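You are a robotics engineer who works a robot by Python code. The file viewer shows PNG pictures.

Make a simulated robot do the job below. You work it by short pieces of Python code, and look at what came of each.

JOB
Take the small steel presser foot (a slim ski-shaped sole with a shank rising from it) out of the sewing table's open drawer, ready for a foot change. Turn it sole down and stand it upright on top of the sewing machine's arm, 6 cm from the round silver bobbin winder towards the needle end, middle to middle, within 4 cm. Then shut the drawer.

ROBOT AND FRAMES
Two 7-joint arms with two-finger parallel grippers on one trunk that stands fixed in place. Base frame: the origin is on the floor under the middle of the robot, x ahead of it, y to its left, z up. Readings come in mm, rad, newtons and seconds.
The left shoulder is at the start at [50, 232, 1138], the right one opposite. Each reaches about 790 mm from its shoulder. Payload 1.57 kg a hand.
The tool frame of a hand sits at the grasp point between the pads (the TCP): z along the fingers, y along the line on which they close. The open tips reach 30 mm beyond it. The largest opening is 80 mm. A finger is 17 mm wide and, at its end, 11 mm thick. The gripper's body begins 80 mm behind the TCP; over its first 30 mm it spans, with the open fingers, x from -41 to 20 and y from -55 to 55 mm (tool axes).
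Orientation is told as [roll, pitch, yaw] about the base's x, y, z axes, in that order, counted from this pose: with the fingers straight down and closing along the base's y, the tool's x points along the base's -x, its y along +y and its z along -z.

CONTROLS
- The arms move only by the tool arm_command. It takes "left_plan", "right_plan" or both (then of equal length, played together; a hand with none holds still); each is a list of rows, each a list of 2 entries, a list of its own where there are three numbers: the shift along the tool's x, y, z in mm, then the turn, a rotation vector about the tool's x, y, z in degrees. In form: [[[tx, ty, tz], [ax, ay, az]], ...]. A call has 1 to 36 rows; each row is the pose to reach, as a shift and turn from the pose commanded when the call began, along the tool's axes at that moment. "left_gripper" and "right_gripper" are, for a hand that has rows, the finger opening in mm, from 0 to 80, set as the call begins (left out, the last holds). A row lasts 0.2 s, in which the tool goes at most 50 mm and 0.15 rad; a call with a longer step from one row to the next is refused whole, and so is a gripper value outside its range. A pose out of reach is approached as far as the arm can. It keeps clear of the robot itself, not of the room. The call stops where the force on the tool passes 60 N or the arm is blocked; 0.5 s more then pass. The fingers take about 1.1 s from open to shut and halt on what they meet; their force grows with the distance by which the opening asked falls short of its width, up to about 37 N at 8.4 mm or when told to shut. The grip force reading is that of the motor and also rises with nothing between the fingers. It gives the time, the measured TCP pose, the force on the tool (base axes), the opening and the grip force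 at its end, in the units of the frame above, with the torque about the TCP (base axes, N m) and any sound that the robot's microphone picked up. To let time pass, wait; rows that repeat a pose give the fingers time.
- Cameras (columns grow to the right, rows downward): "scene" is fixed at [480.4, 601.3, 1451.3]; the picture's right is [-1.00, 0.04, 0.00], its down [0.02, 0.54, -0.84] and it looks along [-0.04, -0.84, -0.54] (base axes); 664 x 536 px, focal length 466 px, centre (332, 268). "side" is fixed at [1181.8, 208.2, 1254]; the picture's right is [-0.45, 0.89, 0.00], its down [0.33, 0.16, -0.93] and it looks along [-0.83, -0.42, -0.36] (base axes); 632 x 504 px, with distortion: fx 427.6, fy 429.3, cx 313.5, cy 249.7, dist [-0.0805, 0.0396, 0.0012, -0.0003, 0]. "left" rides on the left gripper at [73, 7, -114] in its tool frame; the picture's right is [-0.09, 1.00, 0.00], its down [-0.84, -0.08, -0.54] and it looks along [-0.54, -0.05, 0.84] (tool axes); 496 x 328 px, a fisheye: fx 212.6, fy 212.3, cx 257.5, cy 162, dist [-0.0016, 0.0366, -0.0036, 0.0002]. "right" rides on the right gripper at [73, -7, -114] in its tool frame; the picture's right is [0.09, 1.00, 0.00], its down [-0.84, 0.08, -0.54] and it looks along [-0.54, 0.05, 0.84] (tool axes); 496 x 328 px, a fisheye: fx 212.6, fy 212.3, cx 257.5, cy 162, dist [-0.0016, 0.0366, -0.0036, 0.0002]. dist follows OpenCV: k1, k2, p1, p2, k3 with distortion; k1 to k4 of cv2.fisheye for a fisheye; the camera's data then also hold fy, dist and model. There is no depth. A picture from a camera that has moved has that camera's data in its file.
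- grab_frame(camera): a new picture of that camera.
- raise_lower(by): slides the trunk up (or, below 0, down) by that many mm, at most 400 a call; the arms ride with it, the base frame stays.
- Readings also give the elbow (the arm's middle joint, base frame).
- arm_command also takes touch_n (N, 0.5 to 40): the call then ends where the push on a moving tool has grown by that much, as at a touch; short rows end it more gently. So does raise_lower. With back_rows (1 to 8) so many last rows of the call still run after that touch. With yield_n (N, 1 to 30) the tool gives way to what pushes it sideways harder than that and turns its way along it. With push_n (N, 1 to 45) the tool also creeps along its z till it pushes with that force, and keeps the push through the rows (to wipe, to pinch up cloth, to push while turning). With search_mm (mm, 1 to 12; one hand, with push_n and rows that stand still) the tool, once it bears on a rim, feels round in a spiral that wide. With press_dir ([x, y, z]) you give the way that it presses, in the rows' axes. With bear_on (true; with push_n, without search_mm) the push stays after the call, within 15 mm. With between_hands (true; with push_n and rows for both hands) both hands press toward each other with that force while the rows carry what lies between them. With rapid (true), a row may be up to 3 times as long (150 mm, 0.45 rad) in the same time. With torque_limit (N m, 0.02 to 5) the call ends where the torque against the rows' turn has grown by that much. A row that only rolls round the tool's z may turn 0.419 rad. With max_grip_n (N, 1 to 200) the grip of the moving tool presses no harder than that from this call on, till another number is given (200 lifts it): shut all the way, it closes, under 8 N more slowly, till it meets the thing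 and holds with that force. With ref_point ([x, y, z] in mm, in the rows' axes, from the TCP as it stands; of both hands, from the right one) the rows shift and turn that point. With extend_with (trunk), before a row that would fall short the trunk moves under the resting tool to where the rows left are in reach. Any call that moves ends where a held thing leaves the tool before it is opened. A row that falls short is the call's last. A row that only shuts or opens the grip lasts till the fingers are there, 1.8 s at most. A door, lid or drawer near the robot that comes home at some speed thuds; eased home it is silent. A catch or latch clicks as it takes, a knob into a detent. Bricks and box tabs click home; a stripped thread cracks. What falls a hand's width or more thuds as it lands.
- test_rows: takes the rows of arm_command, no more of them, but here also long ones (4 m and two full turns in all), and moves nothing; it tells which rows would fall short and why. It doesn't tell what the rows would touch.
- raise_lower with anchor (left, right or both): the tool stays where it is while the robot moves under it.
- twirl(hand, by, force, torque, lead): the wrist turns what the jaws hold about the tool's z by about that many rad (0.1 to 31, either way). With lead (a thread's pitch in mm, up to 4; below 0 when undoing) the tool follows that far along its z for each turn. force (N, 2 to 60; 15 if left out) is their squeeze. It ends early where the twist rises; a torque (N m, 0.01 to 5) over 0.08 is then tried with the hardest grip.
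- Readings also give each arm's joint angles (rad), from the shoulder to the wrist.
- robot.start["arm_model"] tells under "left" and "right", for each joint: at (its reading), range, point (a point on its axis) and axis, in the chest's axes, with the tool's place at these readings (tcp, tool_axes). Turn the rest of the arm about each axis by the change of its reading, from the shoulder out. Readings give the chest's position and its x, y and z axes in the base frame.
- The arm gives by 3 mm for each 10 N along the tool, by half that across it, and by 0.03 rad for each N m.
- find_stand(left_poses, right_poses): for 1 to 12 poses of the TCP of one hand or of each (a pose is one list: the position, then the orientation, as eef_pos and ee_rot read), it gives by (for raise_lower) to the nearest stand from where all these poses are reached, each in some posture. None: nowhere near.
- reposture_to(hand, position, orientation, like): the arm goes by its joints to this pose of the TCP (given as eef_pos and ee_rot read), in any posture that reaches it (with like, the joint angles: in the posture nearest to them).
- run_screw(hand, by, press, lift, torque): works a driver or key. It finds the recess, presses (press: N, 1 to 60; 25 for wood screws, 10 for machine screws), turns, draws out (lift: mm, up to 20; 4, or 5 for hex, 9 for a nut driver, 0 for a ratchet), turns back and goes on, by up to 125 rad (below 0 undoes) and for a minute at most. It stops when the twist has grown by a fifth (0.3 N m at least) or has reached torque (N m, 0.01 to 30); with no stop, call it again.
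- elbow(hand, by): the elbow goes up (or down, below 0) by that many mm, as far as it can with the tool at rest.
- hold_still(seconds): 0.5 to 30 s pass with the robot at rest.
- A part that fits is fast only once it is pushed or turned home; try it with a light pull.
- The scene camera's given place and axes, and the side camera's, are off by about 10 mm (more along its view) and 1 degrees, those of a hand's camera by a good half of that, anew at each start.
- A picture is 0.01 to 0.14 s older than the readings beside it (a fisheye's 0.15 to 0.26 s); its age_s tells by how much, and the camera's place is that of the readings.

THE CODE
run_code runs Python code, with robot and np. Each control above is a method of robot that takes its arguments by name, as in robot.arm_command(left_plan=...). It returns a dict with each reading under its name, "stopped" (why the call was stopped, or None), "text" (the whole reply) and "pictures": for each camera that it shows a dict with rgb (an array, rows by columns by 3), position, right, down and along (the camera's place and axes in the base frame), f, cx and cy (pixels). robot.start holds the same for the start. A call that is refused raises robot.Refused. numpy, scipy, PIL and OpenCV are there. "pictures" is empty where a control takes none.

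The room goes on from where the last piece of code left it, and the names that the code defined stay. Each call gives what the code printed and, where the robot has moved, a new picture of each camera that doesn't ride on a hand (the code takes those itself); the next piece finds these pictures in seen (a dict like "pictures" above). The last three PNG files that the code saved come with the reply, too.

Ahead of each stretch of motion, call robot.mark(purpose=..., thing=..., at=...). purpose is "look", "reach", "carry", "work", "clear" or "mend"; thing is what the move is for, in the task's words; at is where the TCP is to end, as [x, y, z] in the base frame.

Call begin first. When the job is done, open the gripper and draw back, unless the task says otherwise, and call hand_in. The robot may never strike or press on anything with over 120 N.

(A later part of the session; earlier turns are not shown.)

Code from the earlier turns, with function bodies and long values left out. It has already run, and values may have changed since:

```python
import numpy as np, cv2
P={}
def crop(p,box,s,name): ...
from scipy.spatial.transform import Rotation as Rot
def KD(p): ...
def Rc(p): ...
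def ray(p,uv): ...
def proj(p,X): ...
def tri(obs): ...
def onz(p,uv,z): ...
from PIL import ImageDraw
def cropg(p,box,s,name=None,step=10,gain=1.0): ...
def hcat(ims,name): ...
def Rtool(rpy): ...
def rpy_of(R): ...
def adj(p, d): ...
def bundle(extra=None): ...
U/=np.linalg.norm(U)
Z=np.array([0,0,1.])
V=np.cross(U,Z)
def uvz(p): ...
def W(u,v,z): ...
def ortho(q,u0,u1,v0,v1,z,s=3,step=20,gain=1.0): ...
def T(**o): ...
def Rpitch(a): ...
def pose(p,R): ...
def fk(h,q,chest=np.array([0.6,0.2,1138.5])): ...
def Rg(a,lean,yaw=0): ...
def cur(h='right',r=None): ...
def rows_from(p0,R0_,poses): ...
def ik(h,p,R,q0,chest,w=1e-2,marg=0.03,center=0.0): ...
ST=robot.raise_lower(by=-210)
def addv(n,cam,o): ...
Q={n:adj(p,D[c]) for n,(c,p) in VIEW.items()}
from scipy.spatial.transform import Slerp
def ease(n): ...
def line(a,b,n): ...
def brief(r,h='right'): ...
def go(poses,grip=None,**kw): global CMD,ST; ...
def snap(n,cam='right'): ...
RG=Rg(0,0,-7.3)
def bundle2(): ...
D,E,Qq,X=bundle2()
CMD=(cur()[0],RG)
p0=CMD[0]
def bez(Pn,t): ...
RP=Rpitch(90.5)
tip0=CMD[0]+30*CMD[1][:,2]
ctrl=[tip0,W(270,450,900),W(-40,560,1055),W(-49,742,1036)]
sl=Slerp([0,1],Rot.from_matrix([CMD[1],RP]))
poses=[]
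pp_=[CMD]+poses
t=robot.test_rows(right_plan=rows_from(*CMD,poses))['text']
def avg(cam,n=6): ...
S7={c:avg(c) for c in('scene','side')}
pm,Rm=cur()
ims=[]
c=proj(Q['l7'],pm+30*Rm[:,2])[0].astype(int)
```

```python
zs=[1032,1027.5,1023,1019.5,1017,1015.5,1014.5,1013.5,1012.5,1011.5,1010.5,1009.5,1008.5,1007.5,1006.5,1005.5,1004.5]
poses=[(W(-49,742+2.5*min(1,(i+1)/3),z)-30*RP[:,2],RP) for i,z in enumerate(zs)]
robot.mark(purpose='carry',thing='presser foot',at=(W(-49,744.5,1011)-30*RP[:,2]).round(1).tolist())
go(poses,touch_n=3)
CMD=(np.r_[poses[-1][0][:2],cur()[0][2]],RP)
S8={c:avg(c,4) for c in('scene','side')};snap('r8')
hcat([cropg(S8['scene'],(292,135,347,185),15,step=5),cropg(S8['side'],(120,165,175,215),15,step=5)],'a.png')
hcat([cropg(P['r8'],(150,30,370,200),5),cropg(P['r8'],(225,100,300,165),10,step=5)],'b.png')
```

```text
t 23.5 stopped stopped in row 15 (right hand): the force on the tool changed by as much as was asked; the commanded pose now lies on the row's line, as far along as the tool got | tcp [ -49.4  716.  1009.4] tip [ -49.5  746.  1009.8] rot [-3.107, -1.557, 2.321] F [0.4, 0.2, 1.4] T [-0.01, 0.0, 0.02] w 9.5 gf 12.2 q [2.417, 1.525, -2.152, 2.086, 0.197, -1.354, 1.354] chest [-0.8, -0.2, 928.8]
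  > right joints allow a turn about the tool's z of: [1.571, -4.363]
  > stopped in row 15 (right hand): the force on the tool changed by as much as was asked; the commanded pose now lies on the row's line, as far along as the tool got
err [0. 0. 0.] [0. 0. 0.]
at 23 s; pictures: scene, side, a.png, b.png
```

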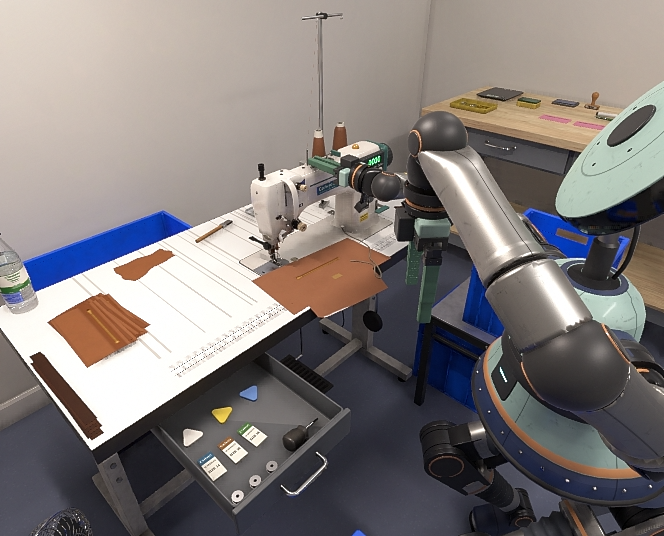

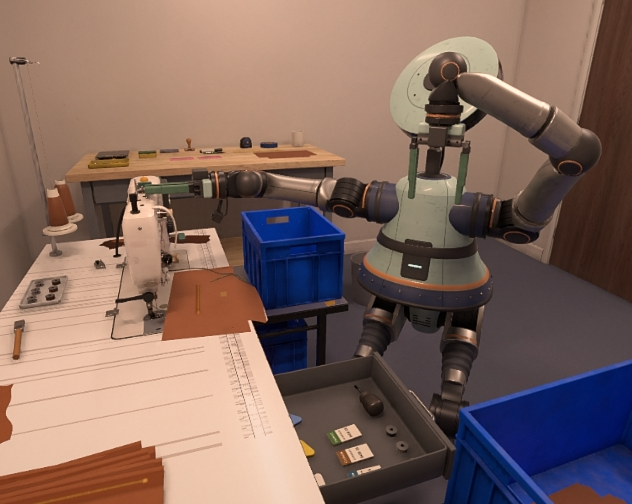

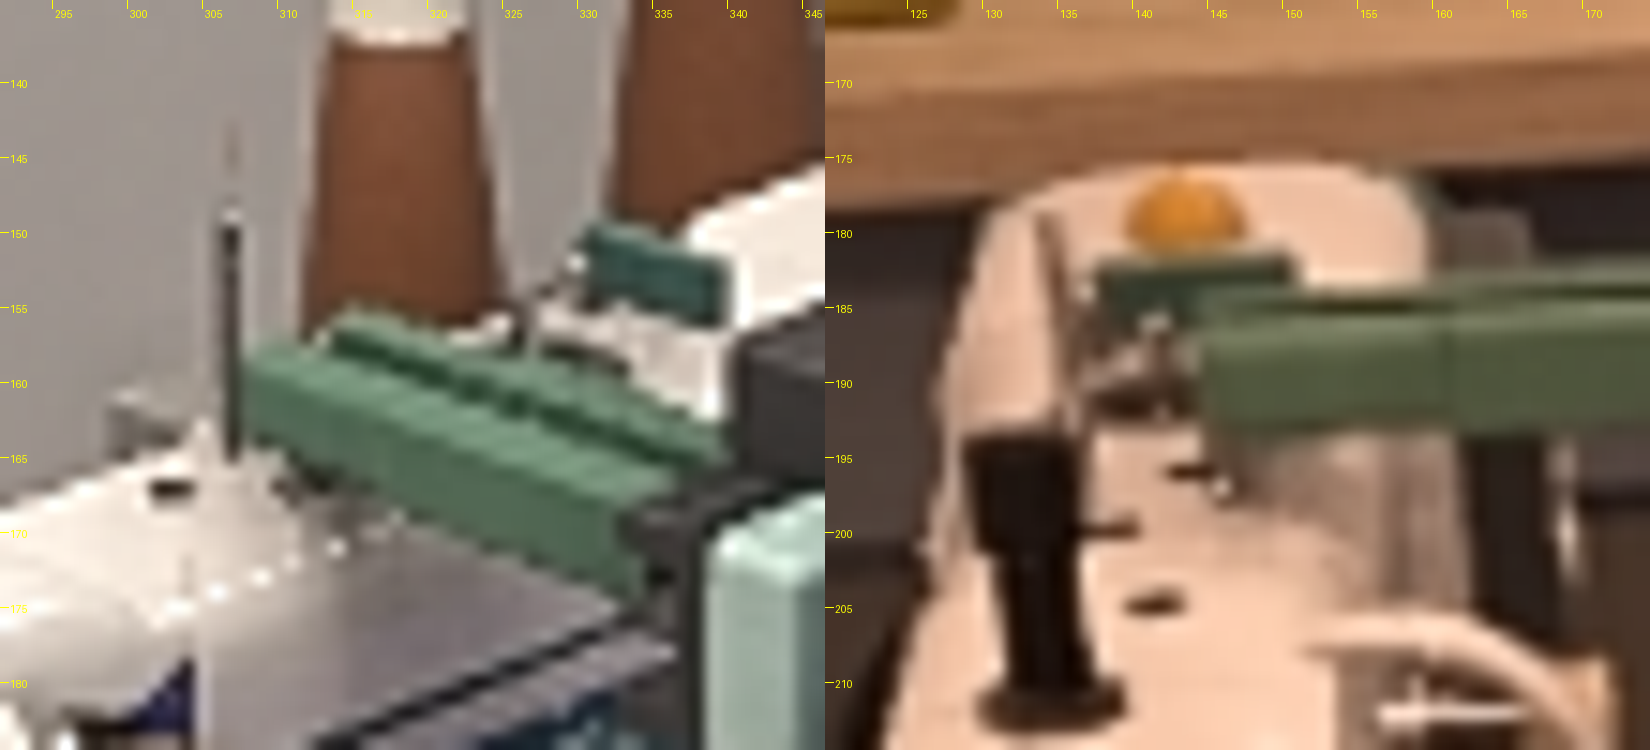

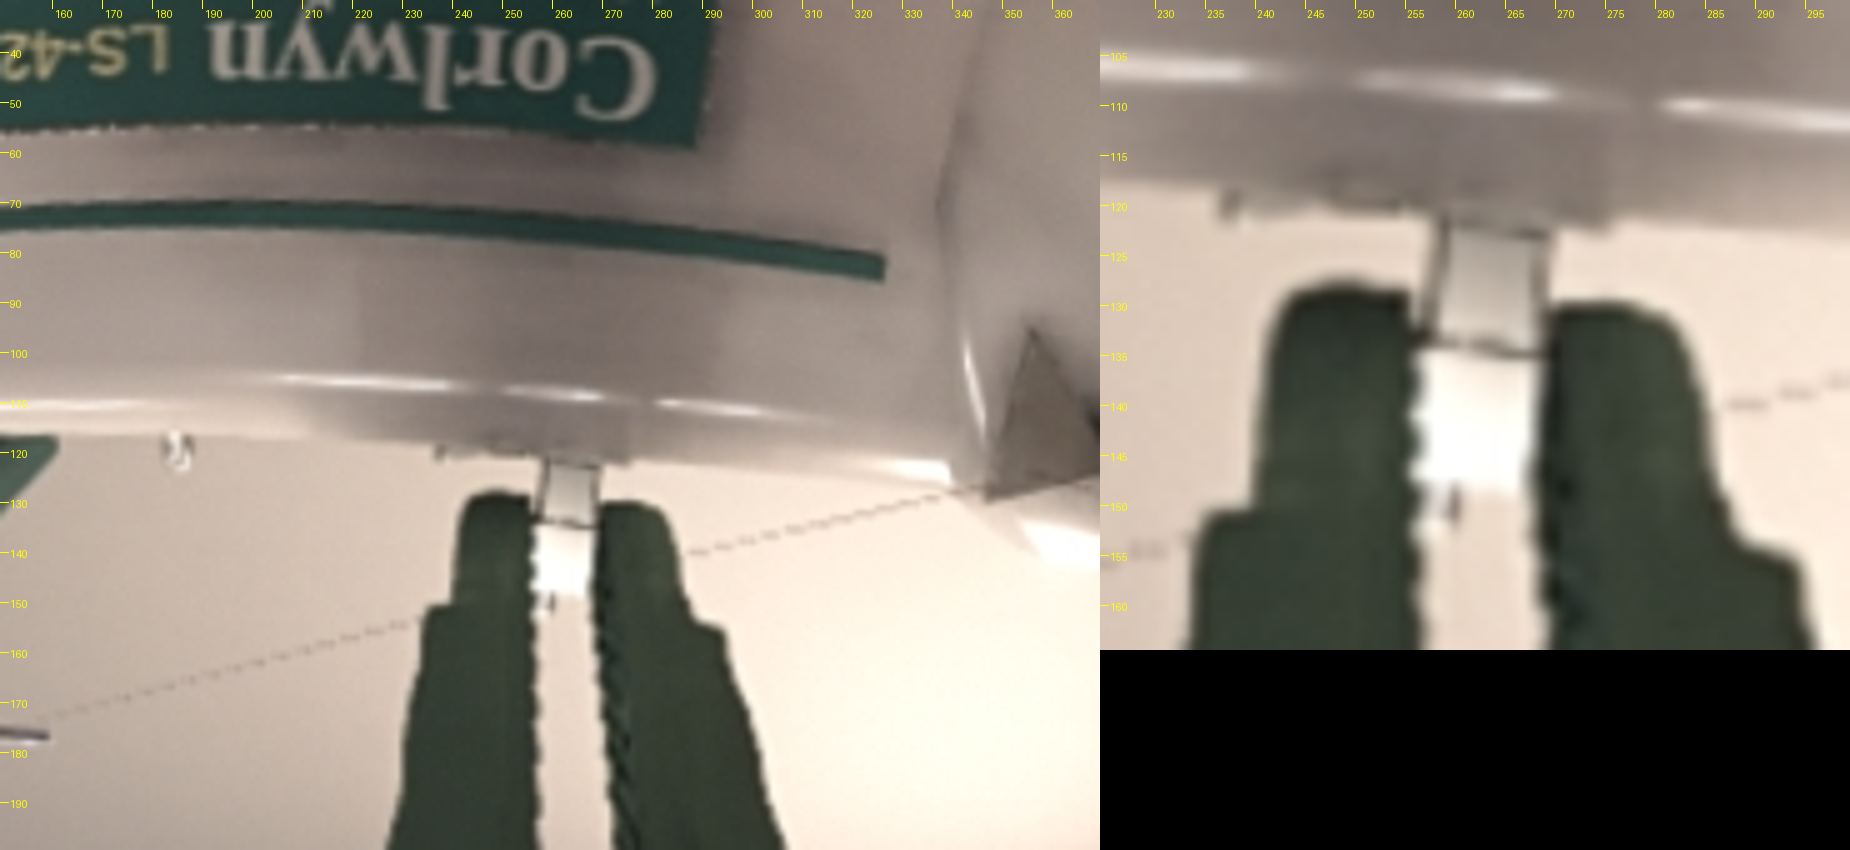

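```python
pb=CMD[0]-V*60+Z*8
robot.mark(purpose='clear',thing='presser foot',at=pb.round(1).tolist())
go([CMD]*3,grip=22)
snap('r9')
if ST['right_gripper_width']>18:
    go(line(CMD,(pb,RP),5))
S9={c:avg(c,4) for c in('scene','side')};snap('r10')
hcat([cropg(S9['scene'],(292,135,347,185),15,step=5),cropg(S9['side'],(120,165,175,215),15,step=5)],'a.png')
hcat([cropg(P['r9'],(225,100,300,165),10,step=5),cropg(P['r10'],(190,60,320,150),8,step=5)],'b.png')
```

```text
t 24.4 stopped None | tcp [ -49.6  716.  1009.4] tip [ -49.6  746.  1009.8] rot [-3.109, -1.558, 2.323] F [-0.5, 0.0, 0.2] T [-0.03, -0.01, -0.02] w 22.4 gf 0.0 q [2.417, 1.525, -2.152, 2.086, 0.197, -1.354, 1.354] chest [-0.8, -0.3, 928.9]
  > right joints allow a turn about the tool's z of: [1.571, -4.363]
err [ 0.6 -1.5  0. ] [-0.18 -0.15 -0.01]
t 25.9 stopped None | tcp [ -49.8  654.7 1019.5] tip [ -49.8  684.7 1019.9] rot [-3.11, -1.559, 2.326] F [-0.8, -0.3, 0.4] T [0.05, -0.02, 0.01] w 22.4 gf 0.0 q [2.442, 1.566, -2.079, 2.302, 0.243, -1.552, 1.306] chest [-0.8, -0.3, 928.9]
  > right joints allow a turn about the tool's z of: [1.571, -4.189]
err [-0.5 -0.7  2.1] [-0.14 -0.11  0.1 ]
at 26 s; pictures: scene, side, a.png, b.png
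```

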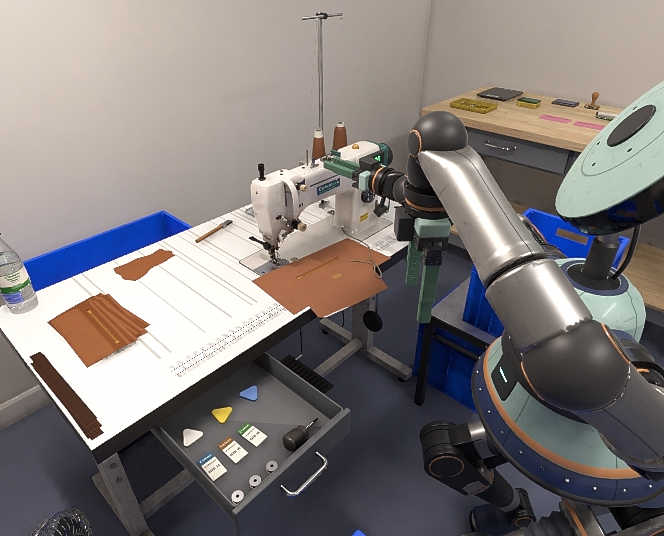

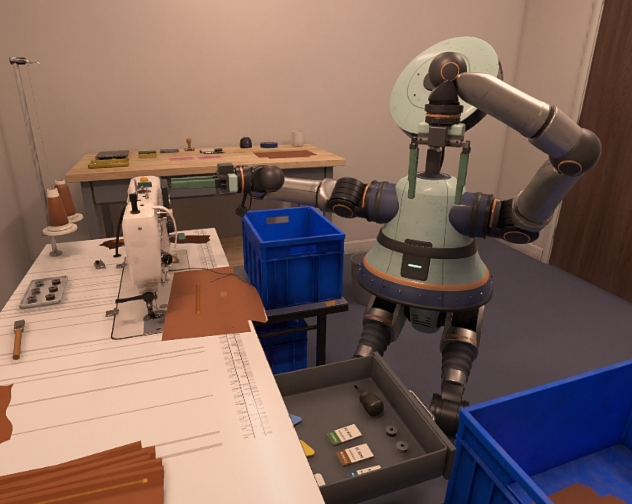

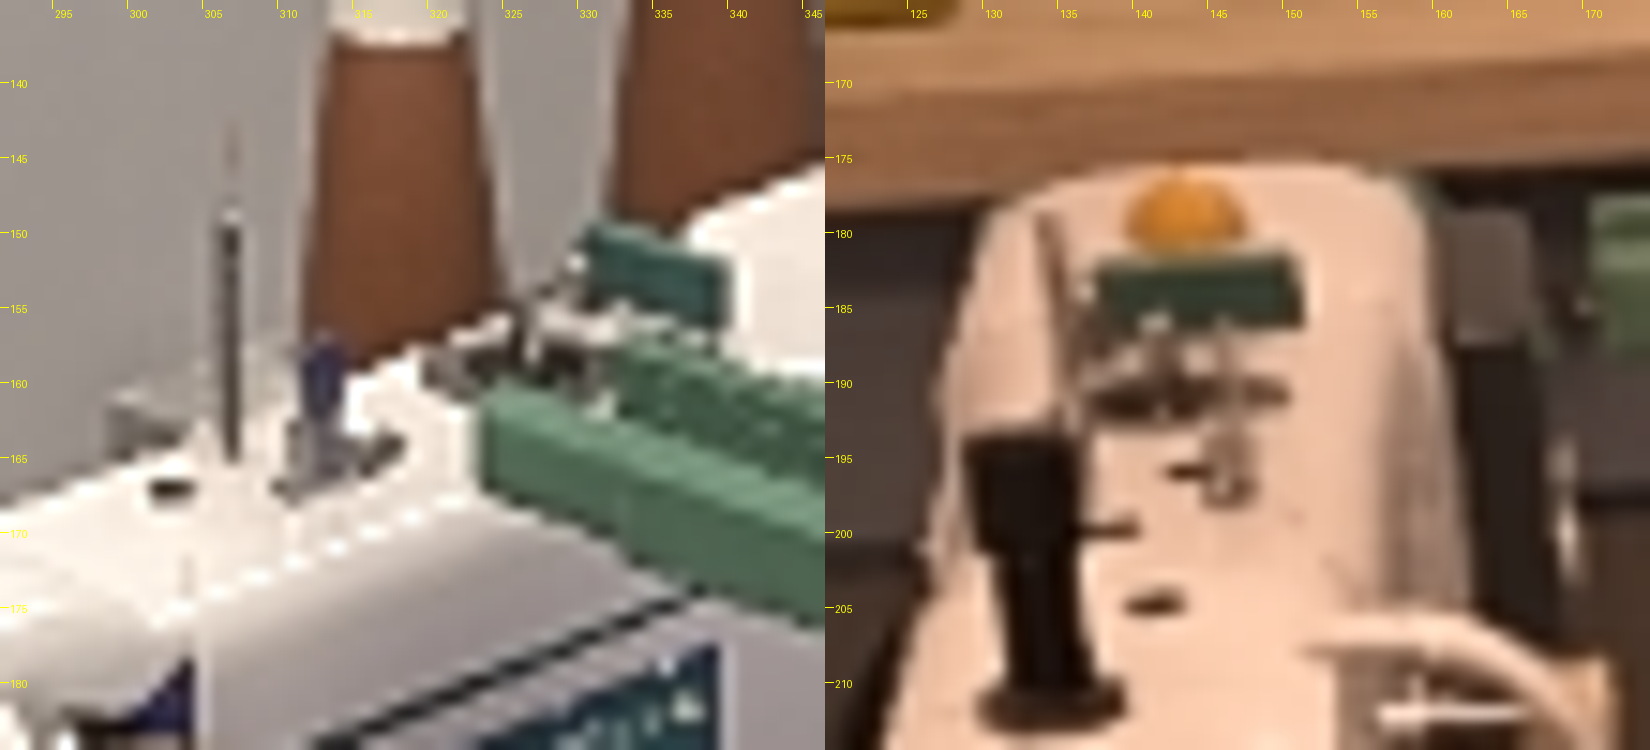

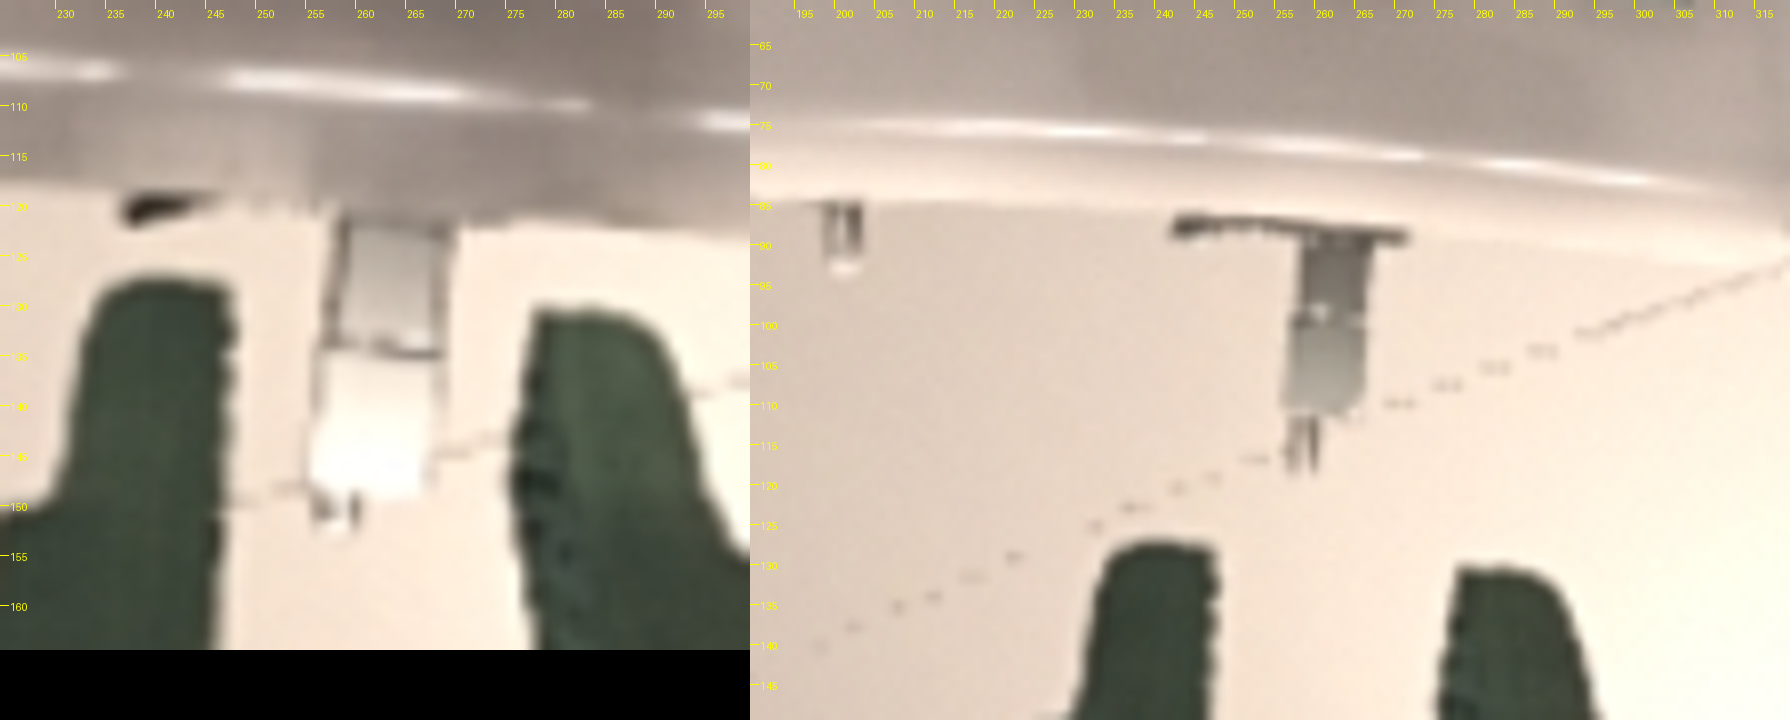

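```python
print('foot middle',T(scene=(314,165.8),side=(146.4,196.3)),'winder',uvz(X['winder']))
hcat([cropg(P['r6'],(0,0,496,328),2,gain=1.8,step=40),cropg(P['r4'],(0,0,496,328),2,gain=1.8,step=40)],'a.png')
snap('l10','left');cropg(P['l10'],(100,40,400,300),4,'b.png',gain=1.8,step=20)
print('bar',T(scene=(309.5,478),left=(275,107)))
CL=cur('left')
for a,yaw in((60,0),(65,0),(65,10)):
    RL=Rg(a,0,yaw)
    poses=[(W(358,v,z)-30*RL[:,2],RL) for v,z in((270,690),(295,662),(450,662),(550,662),(600,662))]
    print(a,yaw,robot.test_rows(left_plan=rows_from(*CL,poses))['text'])
```

```text
foot middle (array([ 486.8, -565.1,  991.2]), array([-55.1, 743.8, 991.2]), [[0.0, 0.0], [-0.0, -0.0]]) winder [-113.7  753.2  991.2]
bar (array([507.3, 109.8, 662.2]), array([436.5, 280.9, 662.2]), [[-0.3, -0.2], [0.1, -0.1]])
60 0 every row is in reach
65 0 every row is in reach
65 10 left hand would fall short: row 1, 3, 4, 5 (row 1: joint 5 at its end (1 is at the shoulder); short by 37.0 mm and 0.122 rad; another posture of the arm reaches the last pose; with extend_with the robot looks for a place from which the rows are in reach)
at 26 s; pictures: scene, side, a.png, b.png
```

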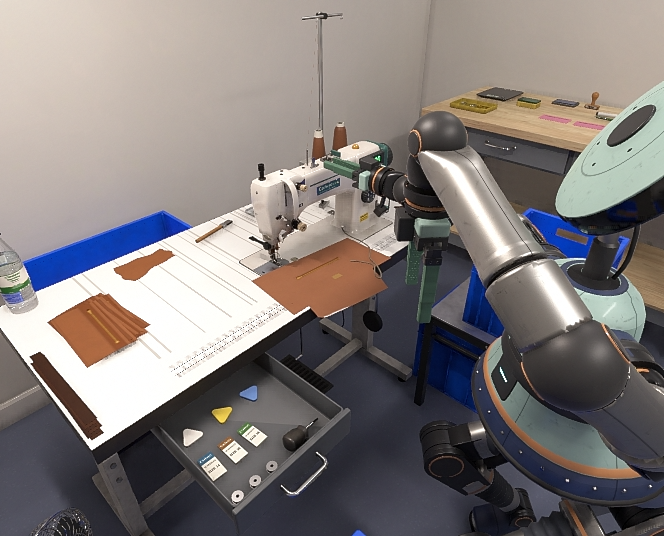

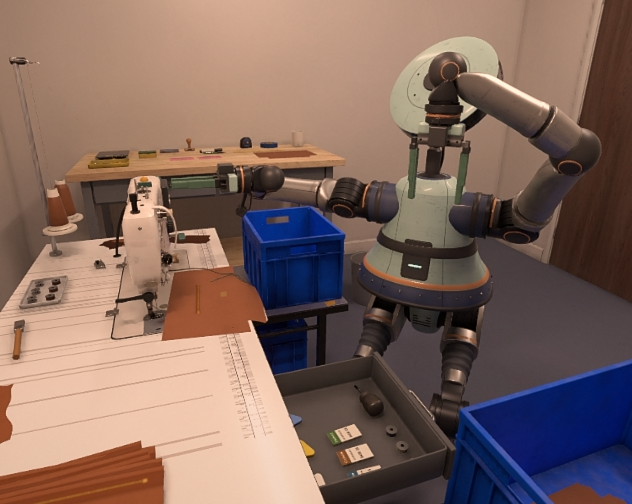

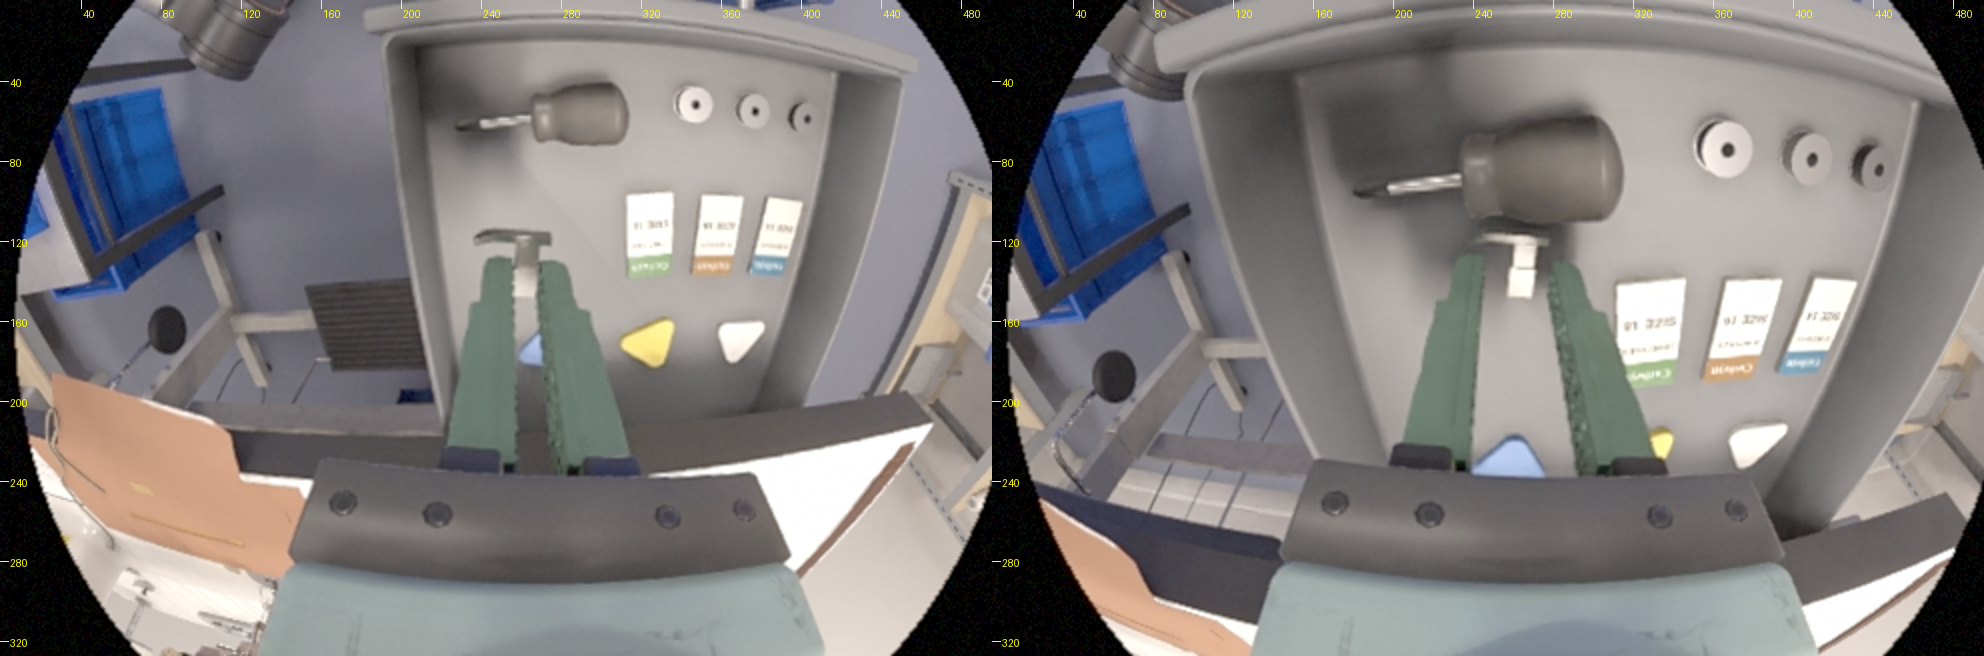

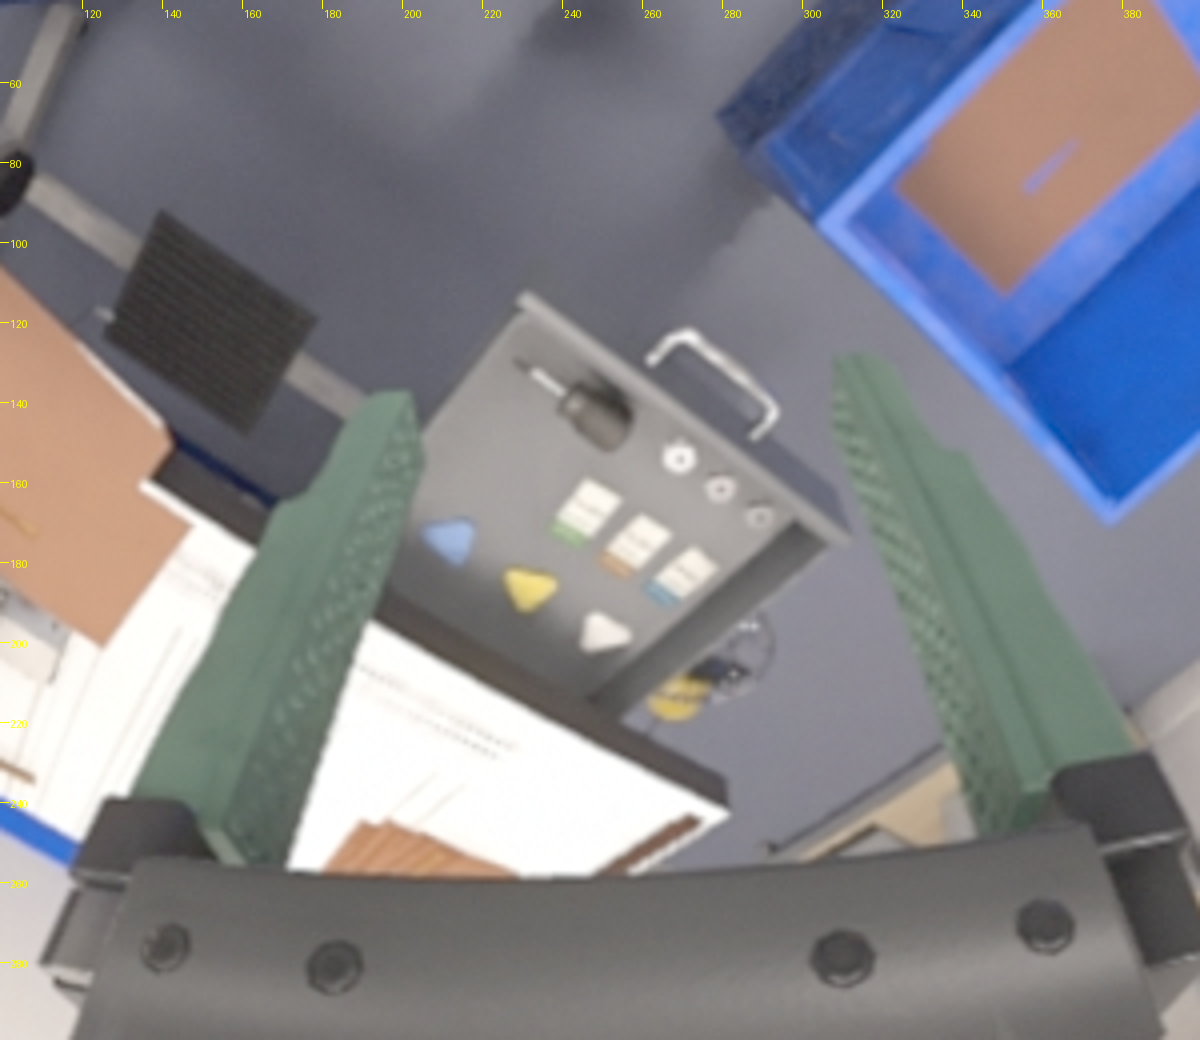

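```python
def gol(poses,grip=None,**kw):
    global ST,CL
    a=dict(left_plan=rows_from(*CL,poses),**kw)
    if grip is not None: a['left_gripper']=grip
    ST=robot.arm_command(**a); brief(ST,'left'); print('elbow',ST['left_elbow'],'right',uvz(ST['right_eef_pos']))
    CL=poses[-1] if not ST['stopped'] else (cur('left')[0],poses[-1][1])
    return ST
RL=Rpitch(58)
tip0=CL[0]+30*CL[1][:,2]
ctrl=[tip0,W(320,250,900),W(352,255,700),W(352,290,664)]
sl=Slerp([0,1],Rot.from_matrix([CL[1],RL]))
poses=[]
for t in ease(15):
    Rr=sl(min(1,t)).as_matrix(); tp=bez(ctrl,t); poses.append((tp-30*Rr[:,2],Rr))
pp_=[CL]+poses
print([int(np.linalg.norm(a[0]-b[0])) for a,b in zip(pp_,pp_[1:])])
ext=[(W(352,v,664)-30*RL[:,2],RL) for v in(400,500,550,590)]
t=robot.test_rows(left_plan=rows_from(*CL,poses+ext))['text'];print(t)
if 'every row' in t:
    robot.mark(purpose='reach',thing='drawer',at=poses[-1][0].round(1).tolist())
    gol(poses,grip=0)
    snap('l11','left');cropg(P['l11'],(0,0,496,328),3,'a.png',gain=1.8,step=20)
```

```text
[16, 22, 27, 31, 35, 37, 38, 37, 34, 30, 25, 20, 15, 10, 6]
every row is in reach
t 29.3 stopped None | tcp [352.  264.1 681.8] tip [352.2 289.6 665.9] rot [0.004, -1.013, -0.785] F [0.0, 0.3, -0.4] T [0.03, 0.01, 0.01] w 0.0 gf 28.8 q [1.159, 0.923, -1.653, 2.206, -2.861, 0.639, -2.098] chest [-0.8, -0.3, 929.5]
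  > left joints allow a turn about the tool's z of: [0.873, -5.236]
elbow [227.2, 452.9, 851.7] right [ -49.7  654.7 1019.6]
at 29 s; pictures: scene, side, a.png
```

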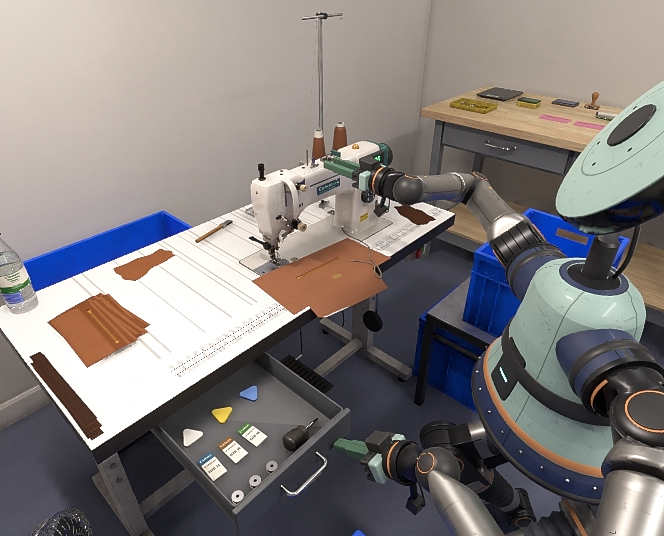

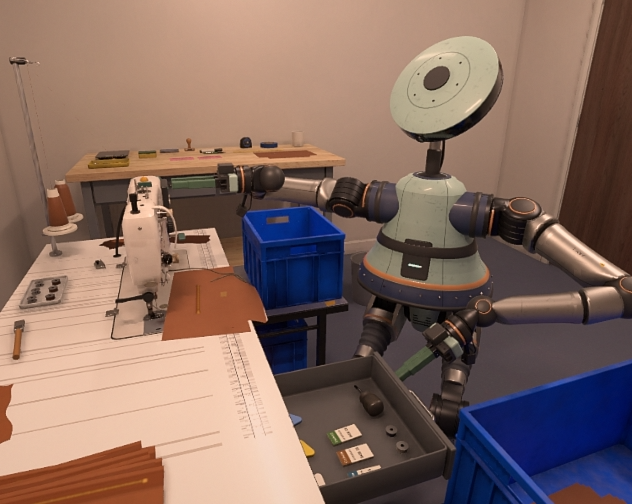

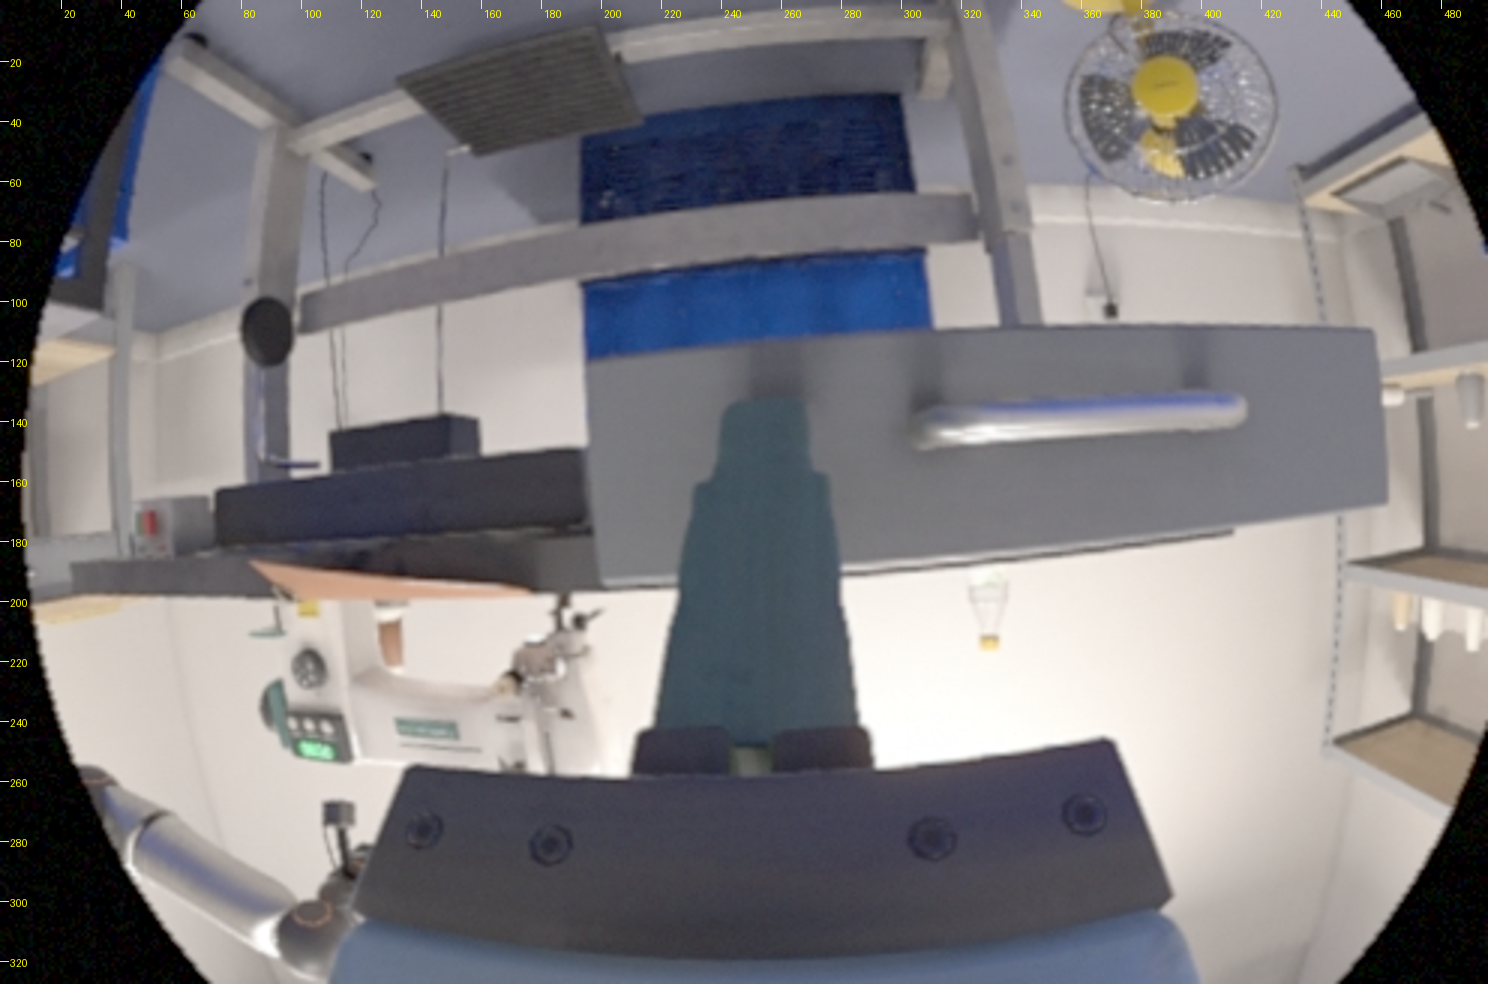

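```python
steps=[4,4,4,4,5,7,9,11]+[13]*11+[11,9,8,6,5,4]
vs=290+np.cumsum(steps);print(vs[-1])
poses=[(W(352,v,664)-30*RL[:,2],RL) for v in vs]
t=robot.test_rows(left_plan=rows_from(*CL,poses))['text'];print(t)
if 'every row' in t:
    robot.mark(purpose='work',thing='drawer',at=poses[-1][0].round(1).tolist())
    gol(poses)
    snap('l12','left');cropg(P['l12'],(0,0,496,328),3,'a.png',gain=1.8,step=20)
```

```text
524
every row is in reach
t 34.7 stopped None | tcp [352.9 497.5 679. ] tip [353.  522.9 663. ] rot [0.0, -1.01, -0.783] F [-1.4, 2.2, -0.2] T [0.03, 0.03, 0.03] w 0.0 gf 29.0 q [1.318, 0.173, -1.665, 1.251, -2.424, 0.466, -2.361] chest [-0.8, -0.2, 928.9]
  > left joints allow a turn about the tool's z of: [1.571, -2.793]
elbow [336.5, 260.5, 854.1] right [ -49.6  654.6 1019.5]
at 35 s; pictures: scene, side, a.png
```

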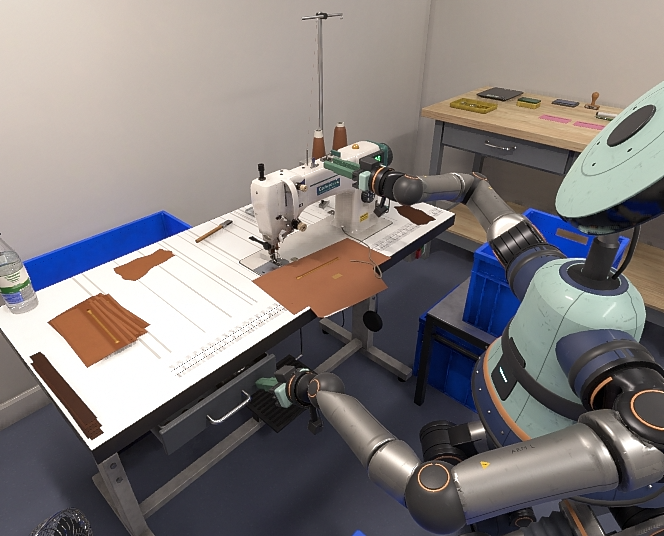

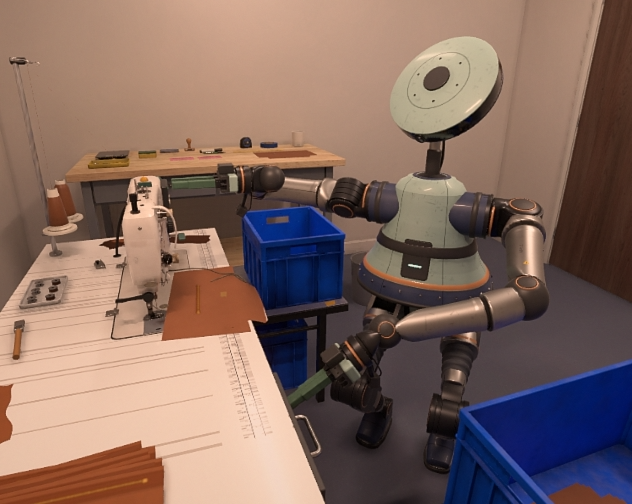

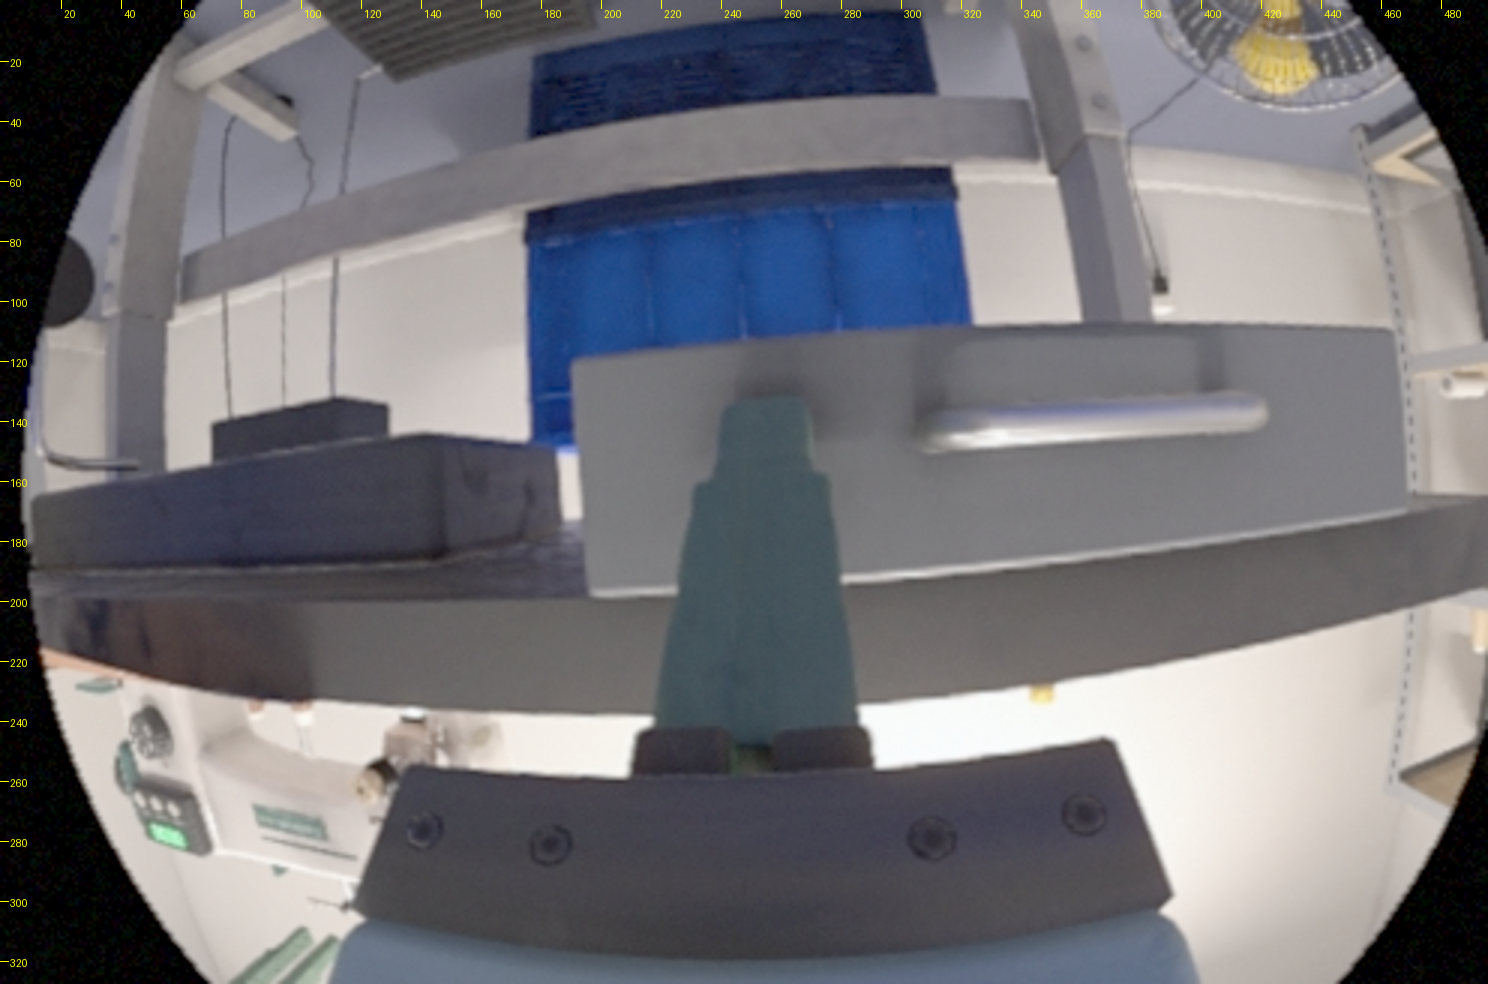

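```python
poses=[(W(352,v,664)-30*RL[:,2],RL) for v in np.arange(527,597,3)]
robot.mark(purpose='work',thing='drawer',at=(W(352,565,664)-30*RL[:,2]).round(1).tolist())
gol(poses,touch_n=9)
snap('l13','left');cropg(P['l13'],(0,0,496,328),3,'a.png',gain=1.8,step=20)
snap('r13');hcat([cropg(P['r10'],(190,60,320,150),6,step=5),cropg(P['r13'],(190,60,320,150),6,step=5)],'b.png')
```

```text
t 38.1 stopped stopped in row 15 (left hand): the force on the tool changed by as much as was asked; the commanded pose now lies on the row's line, as far along as the tool got | tcp [352.7 533.5 680.3] tip [352.8 559.  664.4] rot [0.003, -1.012, -0.783] F [-0.8, 2.6, 0.2] T [0.01, -0.02, 0.04] w 0.0 gf 28.9 q [1.358, 0.028, -1.728, 1.012, -2.231, 0.375, -2.487] chest [-0.8, -0.2, 928.9]
  > left joints allow a turn about the tool's z of: [1.745, -3.491]
  > heard: thud
  > stopped in row 15 (left hand): the force on the tool changed by as much as was asked; the commanded pose now lies on the row's line, as far along as the tool got
elbow [339.0, 221.5, 863.6] right [ -49.7  654.7 1019.5]
at 38 s; pictures: scene, side, a.png, b.png
```

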